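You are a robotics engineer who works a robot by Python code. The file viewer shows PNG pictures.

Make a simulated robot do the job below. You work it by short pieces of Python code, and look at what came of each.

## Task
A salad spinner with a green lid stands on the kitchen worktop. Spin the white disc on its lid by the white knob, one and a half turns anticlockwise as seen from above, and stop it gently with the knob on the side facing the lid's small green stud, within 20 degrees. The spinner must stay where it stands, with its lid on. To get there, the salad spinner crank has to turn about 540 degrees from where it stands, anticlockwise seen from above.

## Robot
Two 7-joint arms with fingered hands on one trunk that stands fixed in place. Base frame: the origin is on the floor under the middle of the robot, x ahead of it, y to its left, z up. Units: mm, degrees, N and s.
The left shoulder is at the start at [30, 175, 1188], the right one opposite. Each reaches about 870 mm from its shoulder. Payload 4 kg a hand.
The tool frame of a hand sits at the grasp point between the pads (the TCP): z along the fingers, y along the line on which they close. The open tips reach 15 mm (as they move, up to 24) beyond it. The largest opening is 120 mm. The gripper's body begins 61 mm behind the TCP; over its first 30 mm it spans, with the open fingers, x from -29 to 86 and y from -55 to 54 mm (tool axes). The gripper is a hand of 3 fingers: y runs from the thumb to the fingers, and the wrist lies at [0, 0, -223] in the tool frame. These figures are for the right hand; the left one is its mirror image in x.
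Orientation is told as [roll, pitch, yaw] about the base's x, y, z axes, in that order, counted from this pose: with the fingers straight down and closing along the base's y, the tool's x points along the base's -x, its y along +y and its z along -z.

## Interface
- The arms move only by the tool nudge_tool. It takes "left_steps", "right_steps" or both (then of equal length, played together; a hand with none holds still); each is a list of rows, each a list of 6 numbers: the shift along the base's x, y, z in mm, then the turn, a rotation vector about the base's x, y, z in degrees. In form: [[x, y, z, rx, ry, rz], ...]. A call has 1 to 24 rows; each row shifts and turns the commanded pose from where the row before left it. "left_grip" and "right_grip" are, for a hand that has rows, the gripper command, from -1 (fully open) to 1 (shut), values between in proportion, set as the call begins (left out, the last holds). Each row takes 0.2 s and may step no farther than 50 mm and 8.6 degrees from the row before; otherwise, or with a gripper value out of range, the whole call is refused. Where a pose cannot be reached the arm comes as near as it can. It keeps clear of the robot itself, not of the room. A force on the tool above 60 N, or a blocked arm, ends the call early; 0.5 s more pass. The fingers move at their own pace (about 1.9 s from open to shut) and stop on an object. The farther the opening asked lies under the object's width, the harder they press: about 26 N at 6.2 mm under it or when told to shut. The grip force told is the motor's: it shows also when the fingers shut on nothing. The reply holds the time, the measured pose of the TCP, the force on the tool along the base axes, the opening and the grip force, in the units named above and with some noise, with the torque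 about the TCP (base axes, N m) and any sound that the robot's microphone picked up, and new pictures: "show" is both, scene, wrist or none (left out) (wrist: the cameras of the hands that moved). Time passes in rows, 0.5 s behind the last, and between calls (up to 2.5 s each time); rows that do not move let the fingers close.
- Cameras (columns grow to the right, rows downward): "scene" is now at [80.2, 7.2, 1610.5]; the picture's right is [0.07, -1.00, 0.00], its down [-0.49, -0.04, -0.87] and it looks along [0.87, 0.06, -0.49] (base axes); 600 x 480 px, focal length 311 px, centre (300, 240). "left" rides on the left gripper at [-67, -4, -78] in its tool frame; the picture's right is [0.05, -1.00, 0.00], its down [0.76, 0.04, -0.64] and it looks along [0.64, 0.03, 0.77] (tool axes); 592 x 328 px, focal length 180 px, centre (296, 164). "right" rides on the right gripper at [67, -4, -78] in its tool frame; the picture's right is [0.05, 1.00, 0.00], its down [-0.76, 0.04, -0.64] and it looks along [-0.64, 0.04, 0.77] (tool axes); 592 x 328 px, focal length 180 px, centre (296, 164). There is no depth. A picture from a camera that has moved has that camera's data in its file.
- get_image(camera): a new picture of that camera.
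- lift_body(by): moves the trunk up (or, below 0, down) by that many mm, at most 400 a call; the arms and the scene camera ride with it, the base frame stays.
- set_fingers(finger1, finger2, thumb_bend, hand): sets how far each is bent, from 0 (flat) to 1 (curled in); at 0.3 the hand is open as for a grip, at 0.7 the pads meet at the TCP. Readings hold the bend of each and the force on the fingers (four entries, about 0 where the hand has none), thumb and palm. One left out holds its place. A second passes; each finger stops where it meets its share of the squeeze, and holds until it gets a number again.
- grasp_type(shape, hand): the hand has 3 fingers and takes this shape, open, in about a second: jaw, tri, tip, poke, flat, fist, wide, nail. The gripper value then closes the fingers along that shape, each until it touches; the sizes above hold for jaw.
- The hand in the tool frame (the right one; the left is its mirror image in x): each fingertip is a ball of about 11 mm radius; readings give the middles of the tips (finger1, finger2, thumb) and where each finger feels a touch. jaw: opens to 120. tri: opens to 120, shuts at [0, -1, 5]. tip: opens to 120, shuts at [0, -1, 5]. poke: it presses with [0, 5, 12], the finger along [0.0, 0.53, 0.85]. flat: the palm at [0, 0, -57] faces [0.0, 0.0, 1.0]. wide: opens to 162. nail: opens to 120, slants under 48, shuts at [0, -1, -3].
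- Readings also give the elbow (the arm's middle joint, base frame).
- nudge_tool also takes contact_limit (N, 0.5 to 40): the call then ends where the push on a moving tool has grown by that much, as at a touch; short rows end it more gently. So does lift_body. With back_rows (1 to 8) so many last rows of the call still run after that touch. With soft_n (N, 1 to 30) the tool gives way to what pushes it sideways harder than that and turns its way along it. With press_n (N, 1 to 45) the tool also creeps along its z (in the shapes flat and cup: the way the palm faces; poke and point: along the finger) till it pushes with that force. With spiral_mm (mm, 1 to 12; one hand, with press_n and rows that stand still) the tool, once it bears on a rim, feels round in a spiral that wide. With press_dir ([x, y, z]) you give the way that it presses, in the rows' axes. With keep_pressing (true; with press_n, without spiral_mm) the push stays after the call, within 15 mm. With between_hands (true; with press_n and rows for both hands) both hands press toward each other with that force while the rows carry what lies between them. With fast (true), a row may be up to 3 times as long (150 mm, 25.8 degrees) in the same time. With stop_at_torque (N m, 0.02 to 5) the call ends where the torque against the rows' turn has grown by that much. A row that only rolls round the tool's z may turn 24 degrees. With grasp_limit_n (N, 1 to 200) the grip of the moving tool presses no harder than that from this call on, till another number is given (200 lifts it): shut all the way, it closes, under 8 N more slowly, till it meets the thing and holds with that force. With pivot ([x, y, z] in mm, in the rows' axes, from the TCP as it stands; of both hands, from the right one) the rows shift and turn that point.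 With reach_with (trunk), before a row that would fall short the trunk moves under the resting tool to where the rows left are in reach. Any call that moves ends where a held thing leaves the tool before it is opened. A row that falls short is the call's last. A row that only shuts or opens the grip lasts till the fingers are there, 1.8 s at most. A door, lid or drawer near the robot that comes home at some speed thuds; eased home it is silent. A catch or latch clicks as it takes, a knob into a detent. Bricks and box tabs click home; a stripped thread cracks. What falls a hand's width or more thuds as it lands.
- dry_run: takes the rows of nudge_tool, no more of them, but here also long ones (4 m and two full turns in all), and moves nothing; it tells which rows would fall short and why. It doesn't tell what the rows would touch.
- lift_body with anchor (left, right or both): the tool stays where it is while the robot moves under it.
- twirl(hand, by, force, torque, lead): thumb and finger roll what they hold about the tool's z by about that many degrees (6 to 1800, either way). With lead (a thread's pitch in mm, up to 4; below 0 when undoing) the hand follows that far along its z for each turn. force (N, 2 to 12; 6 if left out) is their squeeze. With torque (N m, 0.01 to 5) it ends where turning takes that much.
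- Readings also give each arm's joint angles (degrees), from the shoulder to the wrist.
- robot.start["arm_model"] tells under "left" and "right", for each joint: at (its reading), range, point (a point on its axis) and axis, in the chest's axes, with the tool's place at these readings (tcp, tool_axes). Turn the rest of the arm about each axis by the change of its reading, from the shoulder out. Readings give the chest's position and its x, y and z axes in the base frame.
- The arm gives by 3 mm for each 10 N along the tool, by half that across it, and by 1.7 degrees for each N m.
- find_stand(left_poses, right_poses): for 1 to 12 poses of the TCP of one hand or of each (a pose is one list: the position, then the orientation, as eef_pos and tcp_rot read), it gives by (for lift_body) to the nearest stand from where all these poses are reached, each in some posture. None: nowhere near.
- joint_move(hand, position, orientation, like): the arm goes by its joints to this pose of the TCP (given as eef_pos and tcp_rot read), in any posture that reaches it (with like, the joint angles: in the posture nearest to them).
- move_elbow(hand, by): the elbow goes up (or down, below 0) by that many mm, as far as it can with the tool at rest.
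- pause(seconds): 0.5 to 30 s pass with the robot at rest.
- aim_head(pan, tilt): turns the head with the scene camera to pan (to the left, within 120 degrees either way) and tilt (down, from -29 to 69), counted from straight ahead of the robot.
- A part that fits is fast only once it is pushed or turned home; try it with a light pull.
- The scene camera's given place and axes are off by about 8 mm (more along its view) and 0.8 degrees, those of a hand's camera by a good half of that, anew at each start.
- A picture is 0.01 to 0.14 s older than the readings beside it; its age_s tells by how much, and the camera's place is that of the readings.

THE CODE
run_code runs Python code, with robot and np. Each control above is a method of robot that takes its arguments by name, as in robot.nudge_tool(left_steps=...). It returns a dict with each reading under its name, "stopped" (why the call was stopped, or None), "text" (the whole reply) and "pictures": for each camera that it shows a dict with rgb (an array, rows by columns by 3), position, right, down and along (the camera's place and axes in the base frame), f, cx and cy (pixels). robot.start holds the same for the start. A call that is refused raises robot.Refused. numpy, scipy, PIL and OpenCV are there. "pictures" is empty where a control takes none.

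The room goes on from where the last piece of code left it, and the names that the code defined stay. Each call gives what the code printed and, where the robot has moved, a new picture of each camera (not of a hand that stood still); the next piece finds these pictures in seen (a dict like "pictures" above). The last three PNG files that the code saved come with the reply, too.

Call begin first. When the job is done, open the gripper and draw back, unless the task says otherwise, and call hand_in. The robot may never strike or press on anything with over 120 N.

Request:
begin()

```text
The code runs in /workdir/runs/start0.
t: 0.0
left_eef_pos: [470.7, 108.1, 1334.6]
left_tcp_rot: [0.0, 0.0, 0.0]
left_force: [-0.2, 0.6, -1.0]
left_ft_torque: [-0.03, -0.01, 0.0]
left_width: 119.9
left_grasp_force: 0.0
left_shape: jaw
left_bend: [0.3, 0.3, 0.3]
left_finger forces: [0.1, 0.0, 0.0, 0.1, 0.1, 0.0]
left_fingertips: [[-15.1, 71.2, 4.5], [15.4, 70.5, 5.2], [0.1, -72.2, 2.2]]
left_joint angles: [-28.0, 24.9, -7.4, 65.1, -15.7, 97.4, 110.0]
left_elbow: [181.2, 199.1, 1483.6]
right_eef_pos: [502.1, -363.3, 1352.1]
right_tcp_rot: [0.1, 0.0, 0.0]
right_force: [0.3, 1.2, -0.7]
right_ft_torque: [0.0, -0.04, 0.0]
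right_width: 119.7
right_grasp_force: 0.2
right_shape: jaw
right_bend: [0.3, 0.3, 0.3]
right_finger forces: [0.0, 0.0, 0.0, 0.0, 0.1, 0.0]
right_fingertips: [[14.5, 70.5, 5.4], [-15.3, 70.1, 4.7], [-0.4, -71.7, 2.8]]
right_joint angles: [6.8, 34.5, 4.5, 28.0, -24.9, 114.3, -104.2]
right_elbow: [249.7, -281.2, 1418.1]
trunk travel left (down, up): [-250.0, 290.0]
chest position: [1.8, -0.4, 1188.9]
chest axes: [[1.0, 0.0, -0.0004], [0.0, 1.0, 0.0], [0.0004, 0.0, 1.0]]
head pan, tilt: [4.2, 29.4]
at 0 s; pictures: scene, right, left
```

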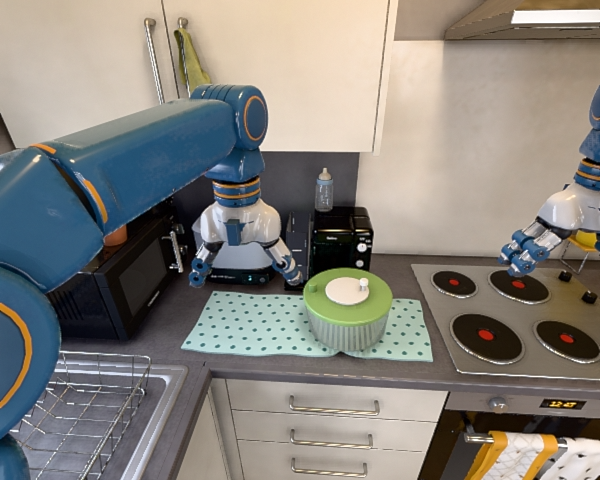

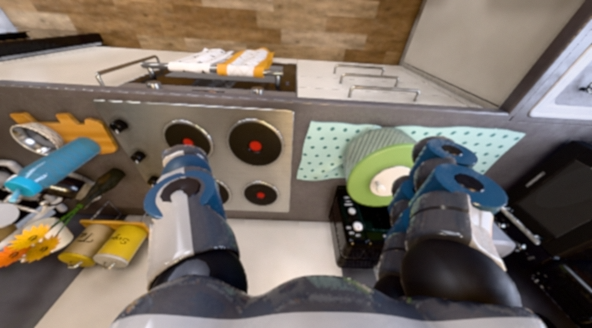

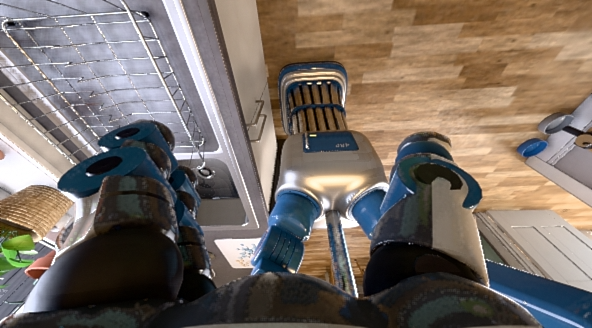

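```python
from PIL import Image
import numpy as np, json
S=robot.start
print(S.keys())
print(json.dumps(S['arm_model'],default=lambda o: np.asarray(o).tolist()))
for k,p in S['pictures'].items():
    print(k,{a:b for a,b in p.items() if a!='rgb'})
def crop(p,box,s,name):
    im=Image.fromarray(np.asarray(p['rgb']).astype(np.uint8)).crop(box)
    im=im.resize((int(im.width*s),int(im.height*s)),Image.BICUBIC); im.save(name)
crop(S['pictures']['scene'],(280,240,420,380),7,'a.png')
crop(S['pictures']['right'],(320,110,460,230),7,'b.png')
```

```text
dict_keys(['stopped', 'text', 't', 'left_eef_pos', 'left_tcp_rot', 'left_force', 'left_ft_torque', 'left_width', 'left_grasp_force', 'left_shape', 'left_bend', 'left_finger forces', 'left_fingertips', 'left_joint angles', 'left_elbow', 'right_eef_pos', 'right_tcp_rot', 'right_force', 'right_ft_torque', 'right_width', 'right_grasp_force', 'right_shape', 'right_bend', 'right_finger forces', 'right_fingertips', 'right_joint angles', 'right_elbow', 'trunk travel left (down, up)', 'chest position', 'chest axes', 'head pan, tilt', 'pictures', 'arm_model'])
{"left": {"at": [-27.97, 24.86, -7.37, 65.05, -15.71, 97.41, 110.02], "range": [[-129.0, 129.0], [-84.0, 118.0], [-147.0, 147.0], [2.0, 147.0], [-164.0, 164.0], [-115.0, 115.0], [-172.0, 172.0]], "point": [[29.6, 120.1, -150.1], [29.5, 175.0, 0.2], [66.6, 187.6, 92.1], [183.7, 201.3, 296.1], [274.4, 178.7, 343.2], [469.1, 107.7, 370.3], [469.1, 107.7, 300.3]], "axis": [[-0.0004, 0.3429, 0.9394], [0.4691, 0.8296, -0.3027], [-0.3709, -0.126, -0.9201], [0.3625, 0.8925, -0.2683], [-0.9317, 0.3395, -0.1294], [0.3424, 0.9396, 0.0002], [-0.0005, 0.0, 1.0]], "slides": [false, false, false, false, false, false, false], "tcp": [469.2, 107.7, 147.7], "tool_axes": [[-1.0, 0.0, -0.0005], [0.0, 1.0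, 0.0], [0.0005, 0.0, -1.0]]}, "right": {"at": [6.83, 34.51, 4.5, 28.0, -24.88, 114.26, -104.17], "range": [[-129.0, 129.0], [-84.0, 118.0], [-147.0, 147.0], [2.0, 147.0], [-164.0, 164.0], [-115.0, 115.0], [-172.0, 172.0]], "point": [[29.6, -120.1, -150.1], [29.5, -175.0, 0.2], [85.7, -209.5, 75.2], [246.4, -283.8, 230.9], [316.5, -317.1, 301.0], [501.1, -363.8, 386.9], [501.2, -363.7, 316.9]], "axis": [[0.0004, 0.3429, -0.9394], [0.1188, 0.9327, 0.3405], [0.5623, -0.3459, 0.7512], [0.0542, 0.9218, 0.3838], [0.8838, -0.2232, 0.4111], [0.2447, 0.9696, 0.0003], [0.0004, 0.0002, -1.0]], "slides": [false, false, false, false, false, false, false], "tcp": [501.2, -363.7, 164.3], "tool_axes": [[-1.0, -0.0001, -0.0004], [-0.0001, 1.0, 0.0002], [0.0004, 0.0002, -1.0]]}}
scene {'position': array([  80.2,    7.2, 1610.5]), 'right': array([ 0.0725, -0.9974,  0.    ]), 'down': array([-0.4906, -0.0356, -0.8706]), 'along': array([ 0.8683,  0.0632, -0.4919]), 'f': 310.9, 'cx': 300.0, 'cy': 240.0, 'age_s': 0.035}
right {'position': array([ 436.1, -366.8, 1429.8]), 'right': array([-0.0542,  0.9985,  0.0012]), 'down': array([0.7647, 0.0407, 0.6431]), 'along': array([ 0.642 ,  0.0358, -0.7658]), 'f': 180.5, 'cx': 296.0, 'cy': 164.0, 'age_s': 0.037}
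left {'position': array([ 537.8,  103.4, 1412.7]), 'right': array([-5.460e-02, -9.985e-01, -7.000e-04]), 'down': array([-0.7642,  0.0413,  0.6437]), 'along': array([-0.6426,  0.0357, -0.7653]), 'f': 180.5, 'cx': 296.0, 'cy': 164.0, 'age_s': 0.046}
at 0 s; pictures: a.png, b.png
```

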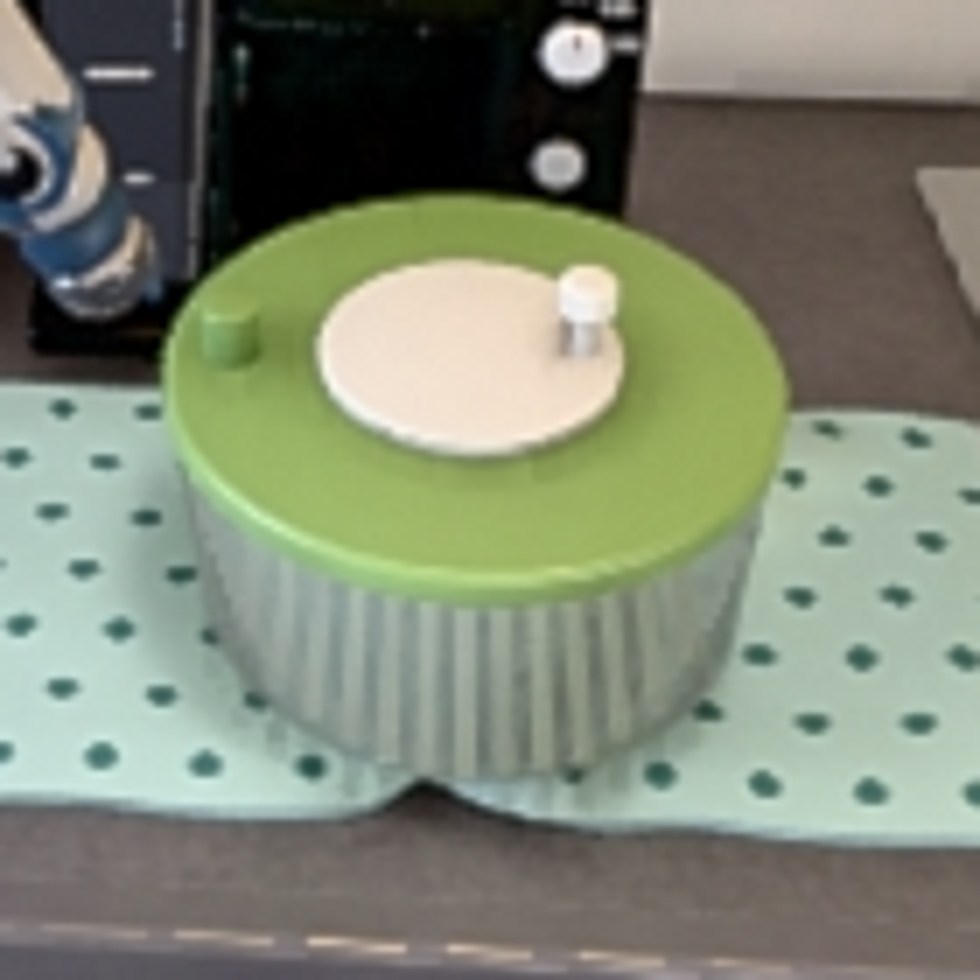

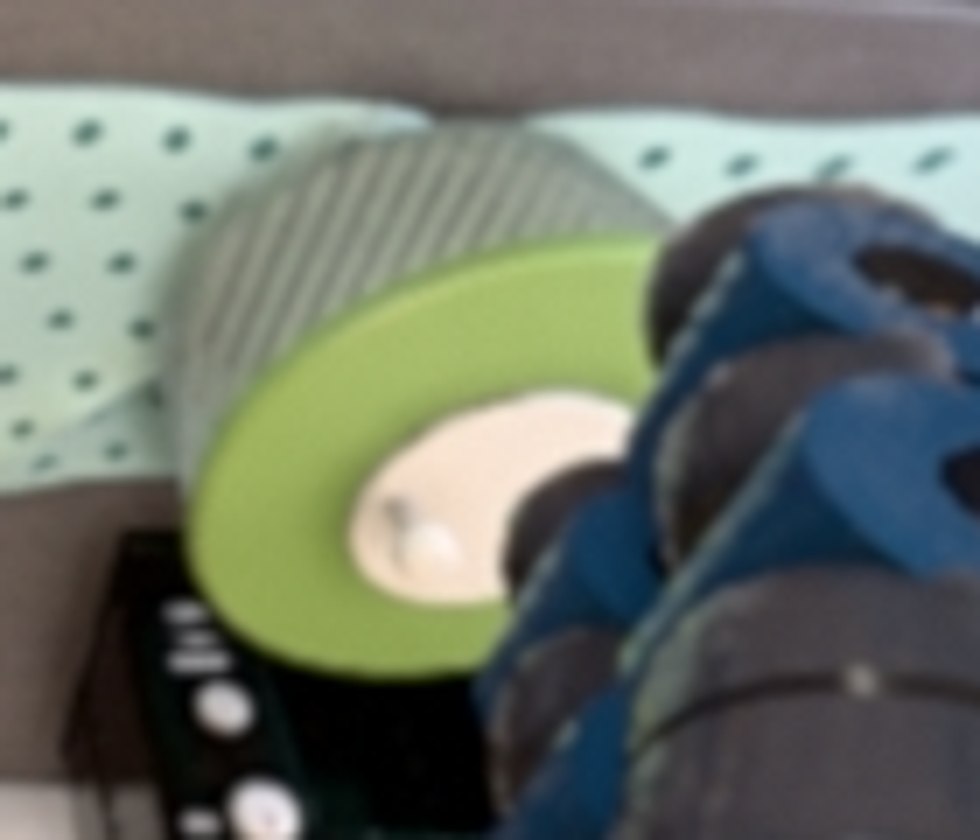

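```python
def ray(p,u,v):
    d=np.asarray(p['along'])+np.asarray(p['right'])*(u-p['cx'])/p['f']+np.asarray(p['down'])*(v-p['cy'])/p['f']
    return np.asarray(p['position'],float),d/np.linalg.norm(d)
def tri(rs):
    A=np.zeros((3,3));b=np.zeros(3)
    for o,d in rs:
        M=np.eye(3)-np.outer(d,d);A+=M;b+=M@o
    x=np.linalg.solve(A,b)
    return x,[float(np.linalg.norm(np.cross(x-o,d))) for o,d in rs]
def onz(p,u,v,z):
    o,d=ray(p,u,v);return o+d*(z-o[2])/d[2]
def proj(p,X):
    d=np.asarray(X,float)-p['position'];z=d@p['along']
    return np.array([p['cx']+p['f']*(d@p['right'])/z,p['cy']+p['f']*(d@p['down'])/z])
np.set_printoptions(precision=1,suppress=True)
sc=S['pictures']['scene'];rt=S['pictures']['right']
print(tri([ray(sc,364,281.4),ray(rt,381.7,188.3)]))
print(tri([ray(sc,280+580/7,240+350/7),ray(rt,320+397/7,110+512/7)]))
print(tri([ray(sc,280+420/7,240+785/7),ray(rt,320+465/7,110+125/7)]))
print(tri([ray(sc,432,361),ray(rt,310,122)]))
print(tri([ray(sc,181,348),ray(rt,525,134)]))
for z in (1040,1060,1080):
  print(z,[onz(sc,280+u/7,240+v/7,z) for u,v in [(470,355),(318,350),(625,358),(163,380),(790,400),(230,350),(580,350)]])
```

```text
(array([ 782.3, -117.3, 1095.6]), [5.594648308926009, 5.594648308926171])
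(array([ 790.8, -117.5, 1063.4]), [9.109981759014941, 9.109981759014818])
(array([702.6, -59.5, 902.6]), [5.651467418684063, 5.651467418684394])
(array([ 694.8, -310.7,  899.8]), [7.701468127586665, 7.7014681275867085])
(array([692.6, 400.1, 903.4]), [12.60457357973521, 12.60457357973508])
1040 [array([ 799.5,  -77.3, 1040. ]), array([ 798.2,  -14.6, 1040. ]), array([ 802.2, -141. , 1040. ]), array([ 774.3,   48.3, 1040. ]), array([ 780.1, -203.9, 1040. ]), array([ 795.6,   21.9, 1040. ]), array([ 806.1, -123. , 1040. ])]
1060 [array([ 774.3,  -74.3, 1060. ]), array([ 773.1,  -13.8, 1060. ]), array([ 776.9, -135.8, 1060. ]), array([ 750. ,   46.9, 1060. ]), array([ 755.6, -196.5, 1060. ]), array([ 770.5,   21.3, 1060. ]), array([ 780.7, -118.4, 1060. ])]
1080 [array([ 749.1,  -71.3, 1080. ]), array([ 747.9,  -13. , 1080. ]), array([ 751.6, -130.6, 1080. ]), array([ 725.6,   45.5, 1080. ]), array([ 731. , -189.1, 1080. ]), array([ 745.4,   20.8, 1080. ]), array([ 755.2, -113.8, 1080. ])]
at 0 s; pictures: none, as the robot has not moved
```

```python
from scipy.spatial.transform import Rotation as Rot
R0=np.diag([-1.,1,-1])
def R_of(rpy): return Rot.from_euler('xyz',rpy,degrees=True).as_matrix()@R0
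def rpy_of(R): return Rot.from_matrix(R@R0).as_euler('xyz',degrees=True)
for a in (40,45,50,55,60):
    poses=[[778+48*np.cos(t),-74+48*np.sin(t),1090,0,a,180] for t in np.arange(0,6.28,np.pi/4)]
    try:
        r=robot.find_stand(right_poses=poses); print(a,r['text'] if isinstance(r,dict) else r)
    except Exception as e: print(a,e)
for a in (45,55,65,75):
    r=robot.find_stand(left_poses=[[730,10,1070,0,-a,-15]]); print('L',a,r['text'])
```

```text
40 by: None
45 by: None
50 by: None
55 by: None
60 by: 0.0
L 45 by: 0.0
L 55 by: 0.0
L 65 by: 0.0
L 75 by: 0.0
at 0 s; pictures: scene
```

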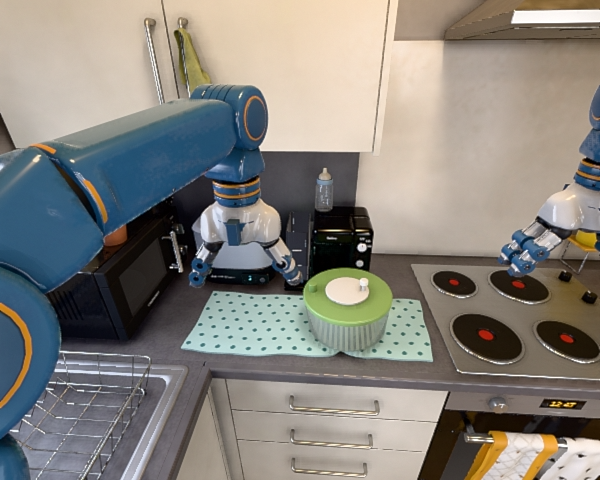

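```python
for yaw in (180,188,195):
  for a in (50,54,57,60):
    poses=[[778+48*np.cos(t),-74+48*np.sin(t),1090,0,a,yaw] for t in np.arange(0,6.28,np.pi/4)]
    r=robot.find_stand(right_poses=poses); print(yaw,a,r['text'])
def rows_to(p0,R0_,p1,R1,step=30,ang=7,n=None):
    dp=np.asarray(p1,float)-np.asarray(p0,float)
    rv=Rot.from_matrix(R1@R0_.T).as_rotvec(degrees=True)
    if n is None: n=max(1,int(np.ceil(max(np.linalg.norm(dp)/step,np.linalg.norm(rv)/ang))))
    return [list(map(float,np.r_[dp/n,rv/n]))]*n
rows=[[0,0,0,0,0,-20]]*9
print(robot.dry_run(right_steps=rows)['text'])
```

```text
180 50 by: None
180 54 by: None
180 57 by: None
180 60 by: 0.0
188 50 by: None
188 54 by: None
188 57 by: None
188 60 by: 0.0
195 50 by: None
195 54 by: None
195 57 by: None
195 60 by: None
every row is in reach
right fingertips at the last pose, as now bent (base frame): [[517.0, -434.0, 1347.0], [487.0, -434.0, 1347.0], [502.0, -292.0, 1349.0]]
at 0 s; pictures: scene
```

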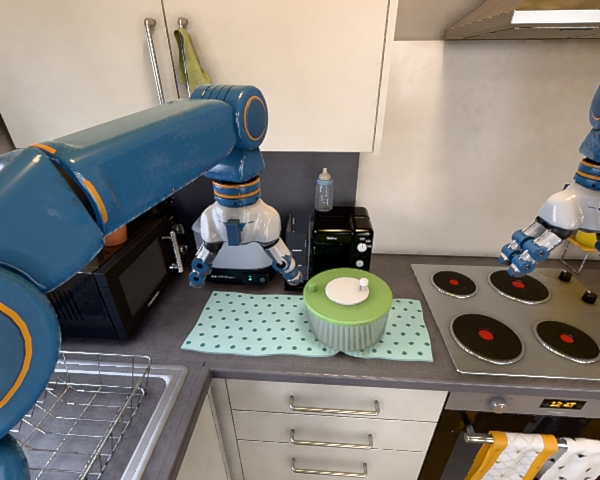

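```python
last={}
def upd(r):
    global last
    last=r; return r
def show(r,hands=('right',)):
    print('t',r['t'],'stopped',r['stopped'])
    for h in hands:
        print(h,*[f"{k}={r.get(h+'_'+k)}" for k in ('eef_pos','tcp_rot','force','ft_torque','width','grasp_force','finger forces','joint angles','elbow')])
r=upd(robot.nudge_tool(right_steps=[[0,0,0,0,0,-20]]*9)); show(r)
rows=rows_to(r['right_eef_pos'],R_of(r['right_tcp_rot']),[690,-130,1230],R_of([0,60,180]),step=25,ang=5)
print(len(rows),robot.dry_run(right_steps=rows)['text'])
```

```text
t 2.4 stopped None
right eef_pos=[501.7, -363.2, 1352.1] tcp_rot=[0.0, 0.1, 179.9] force=[0.3, -0.3, -0.7] ft_torque=[0.01, 0.0, 0.0] width=119.7 grasp_force=0.0 finger forces=[0.0, 0.0, 0.0, 0.0, 0.0, 0.0] joint angles=[-0.5, 34.7, -18.6, 28.7, -9.6, 112.6, 71.4] elbow=[245.2, -271.4, 1424.5]
13 every row is in reach
right fingertips at the last pose, as now bent (base frame): [[702.0, -201.0, 1241.0], [687.0, -201.0, 1215.0], [693.0, -59.0, 1228.0]]
at 2 s; pictures: scene, right
```

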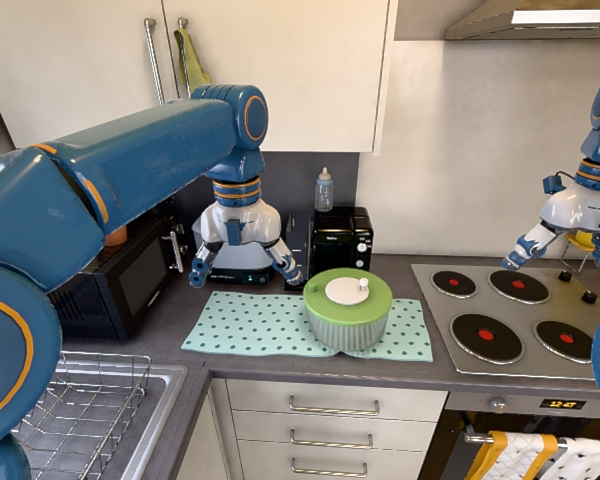

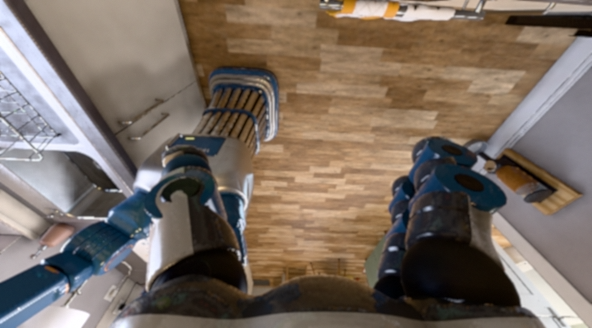

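```python
r=upd(robot.nudge_tool(right_steps=rows,show='both')); show(r)
views=[]
views.append(r['pictures']['right'])
crop(views[-1],(148,0,444,200),4,'a.png')
```

```text
t 5.7 stopped None
right eef_pos=[688.8, -131.8, 1230.5] tcp_rot=[-0.2, 59.8, -180.0] force=[0.0, -0.3, -0.1] ft_torque=[-0.01, -0.03, 0.03] width=119.7 grasp_force=0.0 finger forces=[0.0, 0.0, 0.0, 0.1, 0.1, 0.0] joint angles=[-42.3, 37.7, -45.1, 92.9, -31.2, 0.2, 127.8] elbow=[212.7, -136.7, 1467.4]
at 6 s; pictures: scene, right, a.png
```

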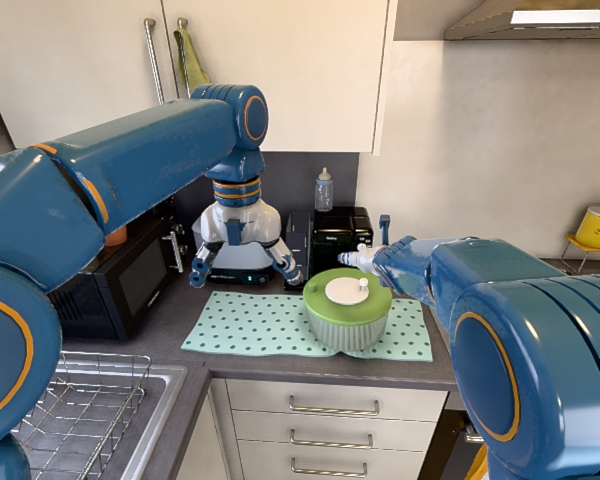

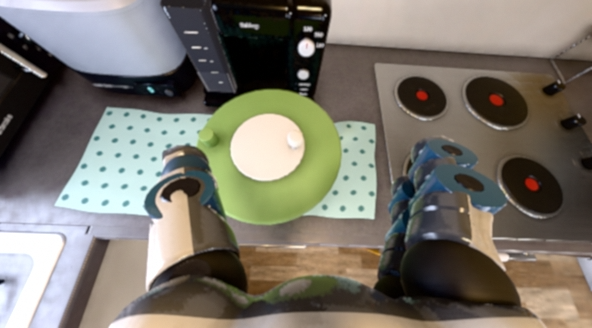

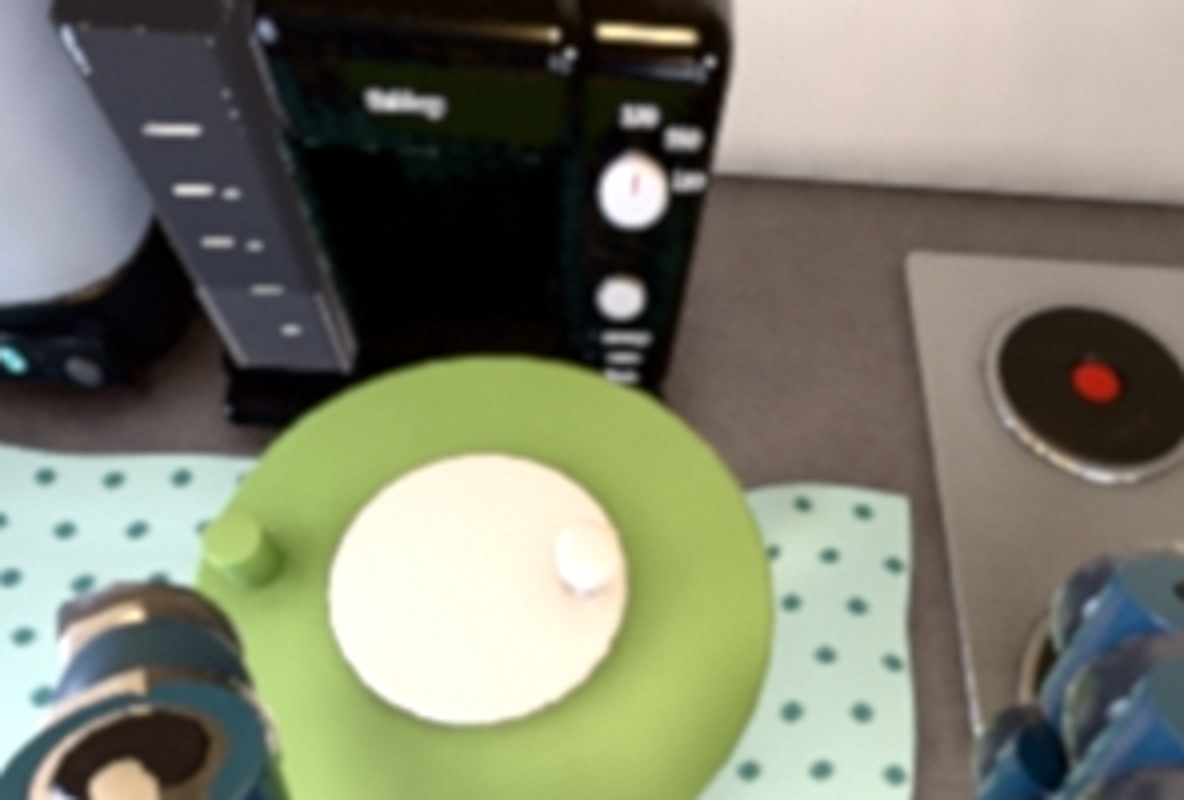

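```python
cmd={'right':[np.array([690.,-130,1230]),R_of([0,60,180])]}
def go(h,p,rpy=None,step=25,ang=5,show_='none',extra=0,**kw):
    p0,Ra=cmd[h]
    Rb=Ra if rpy is None else R_of(rpy)
    rows=rows_to(p0,Ra,p,Rb,step,ang)+[[0]*6]*extra
    for i in range(0,len(rows),24):
        a={h+'_steps':rows[i:i+24]}
        if show_!='none': a['show']=show_
        r=upd(robot.nudge_tool(**a,**kw))
        if r['stopped']:
            print('STOPPED',r['stopped']);cmd[h]=[np.array(r[h+'_eef_pos']),R_of(r[h+'_tcp_rot'])];return r
    cmd[h]=[np.array(p,float),Rb]
    return r
def pic(c):
    g=robot.get_image(camera=c)
    return g['pictures'][c] if 'pictures' in g else g
for p in [(780,-74,1230),(790,-30,1180),(790,-125,1180),(730,-90,1170)]:
    r=go('right',p,extra=2); show(r)
    views.append(pic('right'))
ims=[Image.fromarray(np.asarray(v['rgb']).astype(np.uint8)) for v in views[1:]]
W=Image.new('RGB',(1184,656))
for i,im in enumerate(ims): W.paste(im,((i%2)*592,(i//2)*328))
W.save('a.png')
```

```text
t 7.2 stopped None
right eef_pos=[782.9, -75.7, 1229.5] tcp_rot=[0.1, 59.7, -179.9] force=[0.1, 0.5, -0.2] ft_torque=[0.02, 0.01, -0.01] width=119.7 grasp_force=0.1 finger forces=[0.1, 0.0, 0.1, 0.0, 0.0, 0.0] joint angles=[-28.2, 52.7, -28.1, 61.0, -26.7, 15.8, 122.5] elbow=[286.6, -124.6, 1394.8]
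t 9.2 stopped None
right eef_pos=[789.2, -29.7, 1179.8] tcp_rot=[0.1, 59.8, -179.9] force=[0.3, -0.1, -0.5] ft_torque=[0.01, 0.0, 0.02] width=119.7 grasp_force=0.1 finger forces=[0.0, 0.0, 0.1, 0.0, 0.0, 0.0] joint angles=[-32.5, 61.3, -34.6, 59.0, -25.0, 12.7, 129.6] elbow=[298.1, -81.3, 1367.1]
t 10.6 stopped None
right eef_pos=[788.0, -124.5, 1179.7] tcp_rot=[0.1, 59.8, -179.8] force=[0.1, -0.3, -0.1] ft_torque=[0.02, 0.0, 0.01] width=119.7 grasp_force=0.1 finger forces=[0.1, 0.0, 0.0, 0.1, 0.0, 0.1] joint angles=[-22.2, 53.4, -27.3, 65.4, -26.0, 7.4, 119.5] elbow=[301.0, -147.7, 1384.0]
t 12.0 stopped None
right eef_pos=[729.9, -89.0, 1171.0] tcp_rot=[0.1, 59.8, -179.9] force=[-1.1, -0.7, -1.0] ft_torque=[-0.03, -0.03, 0.01] width=119.7 grasp_force=0.1 finger forces=[0.0, 0.1, 0.0, 0.1, 0.0, 0.0] joint angles=[-39.8, 51.5, -44.8, 84.5, -20.7, -2.7, 125.8] elbow=[257.3, -90.5, 1417.2]
at 12 s; pictures: scene, right, a.png
```

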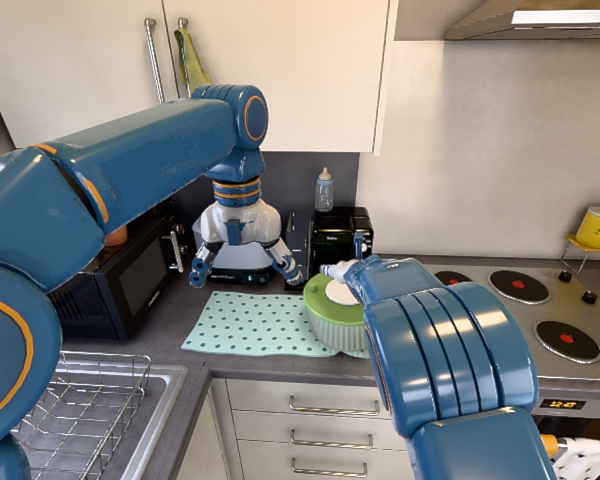

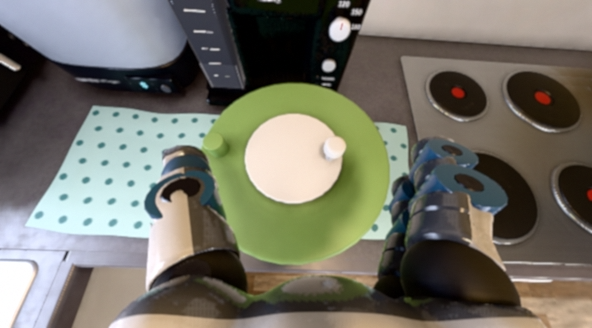

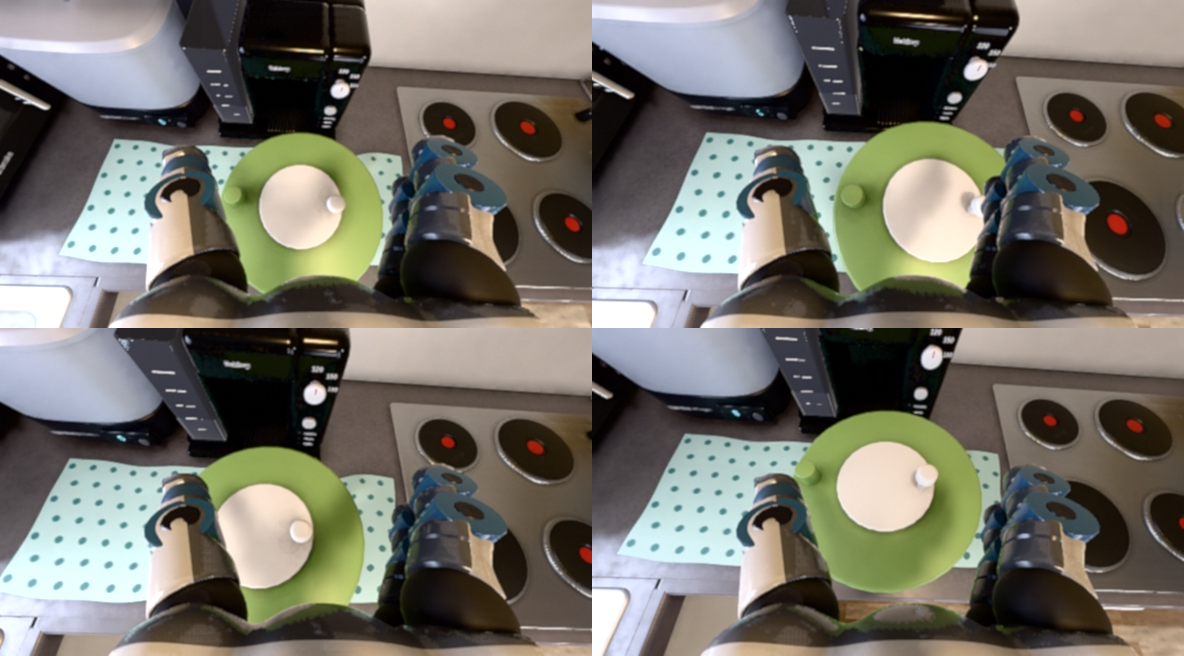

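```python
from PIL import ImageDraw
boxes=[(190,100,350,200),(210,155,370,255),(240,155,400,255),(190,150,350,255),(195,105,355,205)]
W=Image.new('RGB',(1600,1575))
for i,(v,b) in enumerate(zip(views,boxes)):
    im=Image.fromarray(np.asarray(v['rgb']).astype(np.uint8)).crop(b); im=im.resize((im.width*5,im.height*5),Image.BICUBIC)
    W.paste(im,((i%2)*800,(i//2)*525))
W.save('a.png')
for v in views: print(v['position'],v['along'],v['age_s'])
```

```text
[ 655.5 -127.7 1328. ] [ 0.3 -0.  -0.9] 0.024
[ 747.8  -71.3 1325.6] [ 0.3 -0.  -0.9] 0.019
[ 755.2  -25.9 1275.6] [ 0.3 -0.  -0.9] 0.02
[ 756.4 -119.9 1275.7] [ 0.3 -0.  -0.9] 0.038
[ 696.   -85.8 1266.6] [ 0.3 -0.  -0.9] 0.039
at 12 s; pictures: a.png
```

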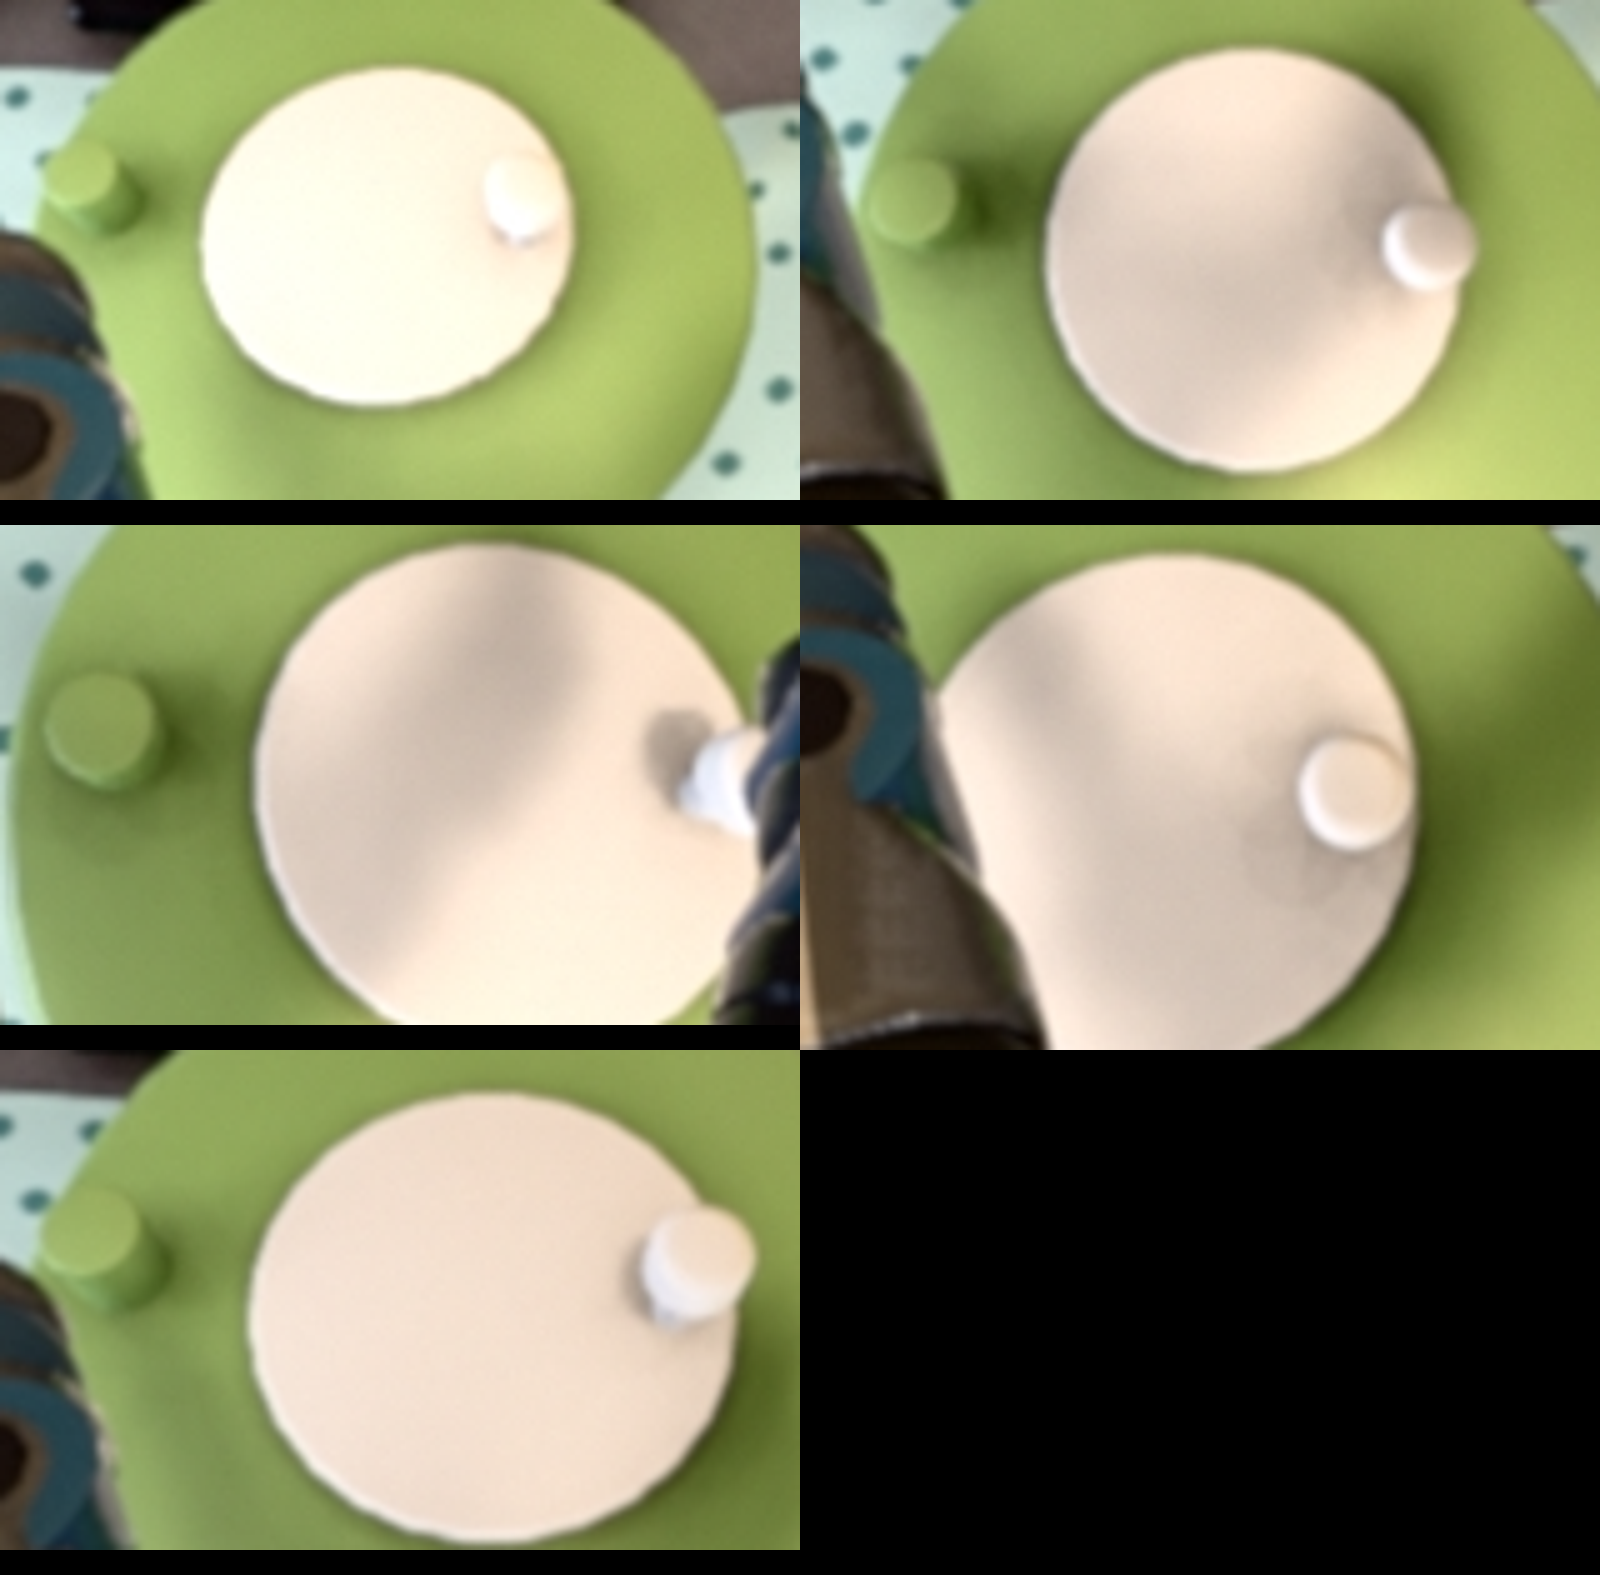

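```python
import cv2
from scipy.optimize import least_squares
def P(i,u,v): 
    b=boxes[i]; return b[0]+(u-(i%2)*800)/5, b[1]+(v-(i//2)*525)/5
knob={0:(523,186),1:(1434,240),3:(1356,787),4:(705,1250)}
stud={0:(82,172),1:(914,197),2:(101,722),4:(91,1232)}
K,e=tri([ray(views[i],*P(i,*uv)) for i,uv in knob.items()]);print('knob',K,np.array(e))
ST,e=tri([ray(views[i],*P(i,*uv)) for i,uv in stud.items()]);print('stud',ST,np.array(e))
def disc_edge(v,c0,z0,r0,white=True,span=8):
    img=np.asarray(v['rgb']).astype(np.float32)
    g=img[...,2]/(img[...,1]+1)
    pts=[]
    for t in np.arange(0,360,4):
        d=np.array([np.cos(np.radians(t)),np.sin(np.radians(t))])
        rr=np.linspace(r0-span,r0+span,65)
        uv=np.array([proj(v,[*(c0+d*q),z0]) for q in rr])
        if uv.min()<1 or uv[:,0].max()>img.shape[1]-2 or uv[:,1].max()>img.shape[0]-2: continue
        mx=(uv[:,0]-.5).astype(np.float32)[None];my=(uv[:,1]-.5).astype(np.float32)[None]
        col=cv2.remap(img,mx,my,cv2.INTER_LINEAR)[0]
        a,b=col[2],col[-3]
        if not(a[2]>140 and a[0]>=a[1] and b[1]>b[0]+5 and b[1]>b[2]+30): continue
        s=col[:,2]; th=(a[2]+b[2])/2
        k=np.where(s<th)[0]
        if len(k)==0: continue
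        pts.append(uv[k[0]])
    return np.array(pts)
c0=np.array([775,-74.]);z0=1060;r0=60
for it in range(3):
    E=[disc_edge(v,c0,z0,r0,span=14 if it==0 else 7) for v in views]
    def res(x):
        o=[]
        for v,e in zip(views,E):
            for u,w in e: o.append(np.linalg.norm(onz(v,u,w,x[2])[:2]-x[:2])-x[3])
        return np.array(o)
    s=least_squares(res,[*c0,z0,r0],loss='soft_l1',f_scale=.5);c0=s.x[:2];z0=s.x[2];r0=s.x[3]
    print([len(e) for e in E],s.x,np.std(res(s.x)))
for v,e in zip(views,E):
    q=np.array([onz(v,u,w,z0)[:2] for u,w in e])
    print(least_squares(lambda x:np.linalg.norm(q-x[:2],axis=1)-x[2],[*c0,r0],loss='soft_l1').x)
print('knob r,ang',np.linalg.norm(K[:2]-c0),np.degrees(np.arctan2(*(K[:2]-c0)[::-1])),'stud',np.linalg.norm(ST[:2]-c0),np.degrees(np.arctan2(*(ST[:2]-c0)[::-1])))
print('knob dia',np.linalg.norm(onz(views[3],*P(3,1300,790),K[2]-3)-onz(views[3],*P(3,1412,790),K[2]-3)))
```

```text
knob [ 780.5 -133.2 1095.7] [0.5 0.3 0.6 0.4]
stud [ 790.4    5.7 1070.8] [0.7 0.3 0.3 0.2]
[35, 42, 34, 33, 42] [ 782.2  -90.  1059.7   59.9] 1.6207659600944904
[82, 83, 66, 65, 85] [ 782.5  -90.3 1059.7   60.2] 0.677971580397638
[82, 84, 67, 65, 86] [ 782.5  -90.3 1059.7   60.2] 0.7255780372081418
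[782.7 -90.5  60. ]
[782.1 -90.4  60.4]
[782.  -89.9  60.3]
[783.4 -90.6  59.7]
[782.5 -90.4  60.2]
knob r,ang 42.919581232439924 -92.56550528148658 stud 96.30265702439836 85.26981831595147
knob dia 22.512150219409307
at 12 s; pictures: none, as the robot has not moved
```

```python
C=c0.copy()
ims=[]
for sh in ('tri','tip','nail'):
    r=robot.grasp_type(shape=sh,hand='right'); print(sh,r['right_fingertips'],r['right_width'])
    r=upd(robot.nudge_tool(right_steps=[[0]*6]*8,right_grip=0.63,show='wrist')); print('  ',r['right_fingertips'],r['right_width'],r['right_bend'])
    ims.append(r['pictures']['right'])
W=Image.new('RGB',(1184,1400))
for i,v in enumerate(ims):
    im=Image.fromarray(np.asarray(v['rgb']).astype(np.uint8)).crop((150,90,446,320)).resize((592,460),Image.BICUBIC); W.paste(im,((i%2)*592,(i//2)*460))
W.crop((0,0,1184,920)).save('a.png')
```

```text
tri [[14.5, 70.5, 5.4], [-15.3, 70.1, 4.7], [-0.4, -71.7, 2.8]] 119.7
   [[15.1, 20.6, 5.3], [-15.3, 20.4, 5.0], [1.2, -22.5, 2.3]] 21.4 [0.63, 0.63, 0.63]
tip [[15.3, 66.5, 5.1], [-15.0, 66.0, 5.9], [0.0, -67.9, 4.9]] 119.2
   [[14.7, 22.4, 4.8], [-14.9, 21.5, 4.7], [0.5, -22.9, 2.9]] 21.7 [0.62, 0.62, 0.63]
nail [[15.0, 65.5, 6.0], [-15.5, 65.9, 6.2], [0.1, -67.5, 5.5]] 118.2
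   [[15.2, 22.2, -2.9], [-14.8, 20.8, -3.6], [0.5, -22.7, -4.7]] 22.6 [0.73, 0.73, 0.56]
at 26 s; pictures: scene, right, a.png
```

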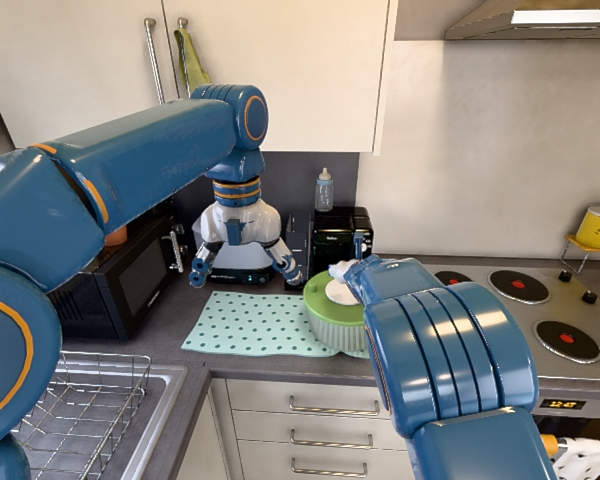

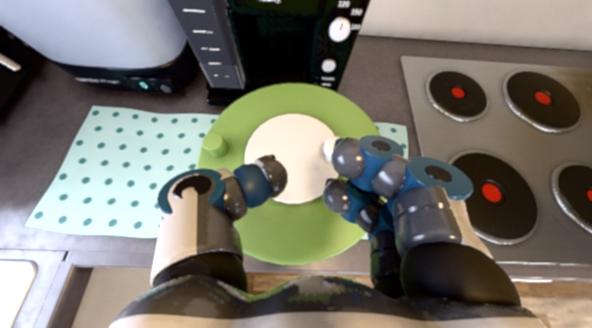

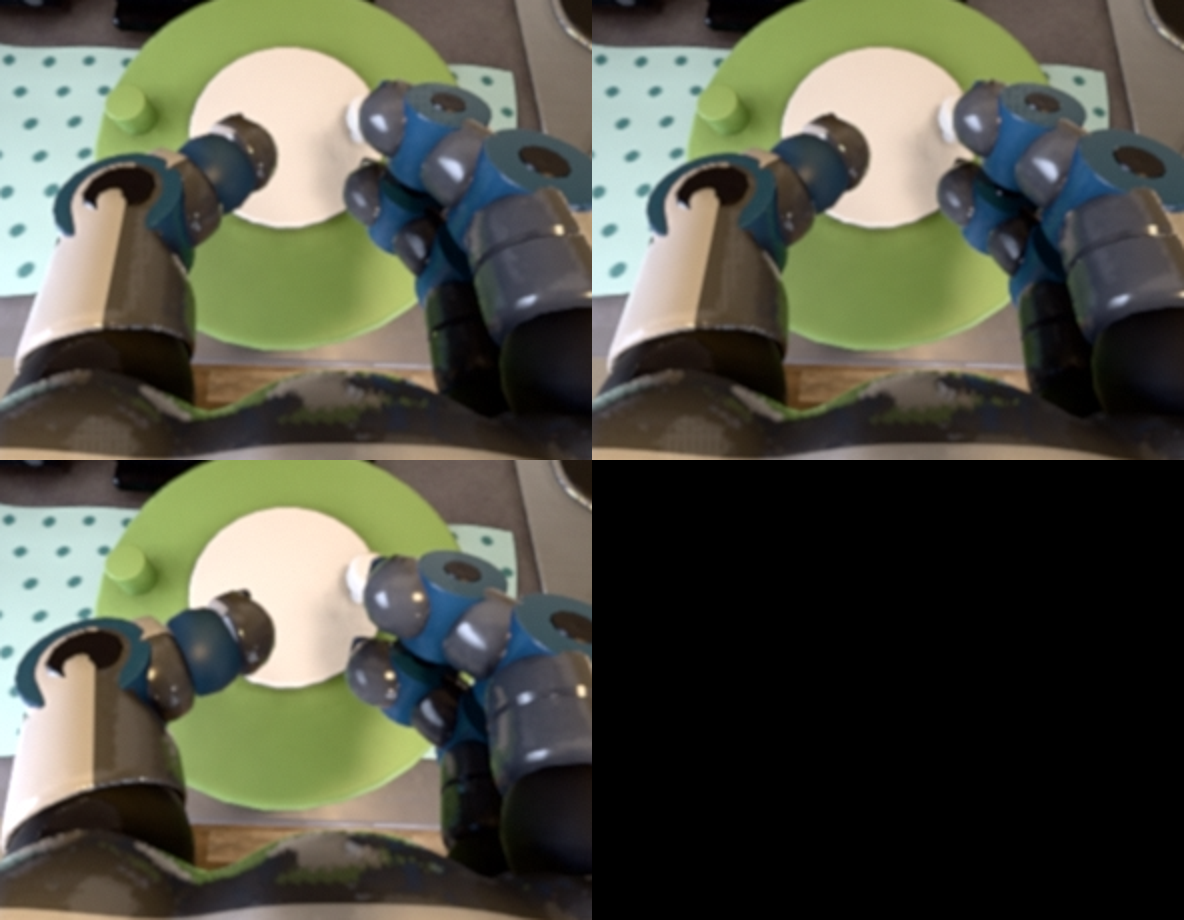

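```python
r=robot.grasp_type(shape='tri',hand='right')
cal=[]
for g in (0.0,0.4,0.63,0.9):
    r=upd(robot.nudge_tool(right_steps=[[0]*6]*5,right_grip=g,show='wrist')); cal.append(r)
def tips_w(r,h='right'):
    return np.array(r[h+'_eef_pos'])+np.array(r[h+'_fingertips'])@R_of(r[h+'_tcp_rot']).T
W=Image.new('RGB',(1600,1000))
for i,r in enumerate(cal):
    v=r['pictures']['right'];b=(216,115,416,240);s=4
    im=Image.fromarray(np.asarray(v['rgb']).astype(np.uint8)).crop(b).resize((800,500),Image.BICUBIC);d=ImageDraw.Draw(im)
    for X in tips_w(r):
        u=(proj(v,X)-b[:2])*s; rad=11/((X-v['position'])@v['along'])*v['f']*s
        d.ellipse([u[0]-rad,u[1]-rad,u[0]+rad,u[1]+rad],outline='red'); 
    W.paste(im,((i%2)*800,(i//2)*500)); print(r['right_fingertips'],r['right_width'])
W.save('a.png')
r=upd(robot.nudge_tool(right_steps=[[0]*6]*3,right_grip=0.1))
r=upd(robot.move_elbow(hand='right',by=-250)); show(r)
```

```text
[[14.7, 39.3, 4.9], [-14.9, 41.0, 4.5], [0.4, -42.1, 2.9]] 59.0
[[15.5, 27.9, 4.7], [-14.6, 28.0, 5.2], [-0.3, -30.7, 3.6]] 35.5
[[14.8, 20.8, 5.0], [-15.7, 20.8, 4.3], [0.2, -23.2, 4.2]] 21.7
[[14.5, 12.9, 4.5], [-15.2, 12.5, 4.7], [-0.1, -14.8, 2.8]] 6.0
t 38.2 stopped None
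right eef_pos=[730.1, -88.7, 1170.9] tcp_rot=[0.1, 59.7, -179.8] force=[-0.2, -0.1, -0.7] ft_torque=[0.01, -0.01, 0.03] width=53.7 grasp_force=0.1 finger forces=[0.1, 0.0, 0.0, 0.1, 0.0, 0.0] joint angles=[-42.2, 53.6, -49.5, 84.5, -55.5, -4.7, 163.8] elbow=[256.8, -77.3, 1412.0]
at 38 s; pictures: scene, right, a.png
```

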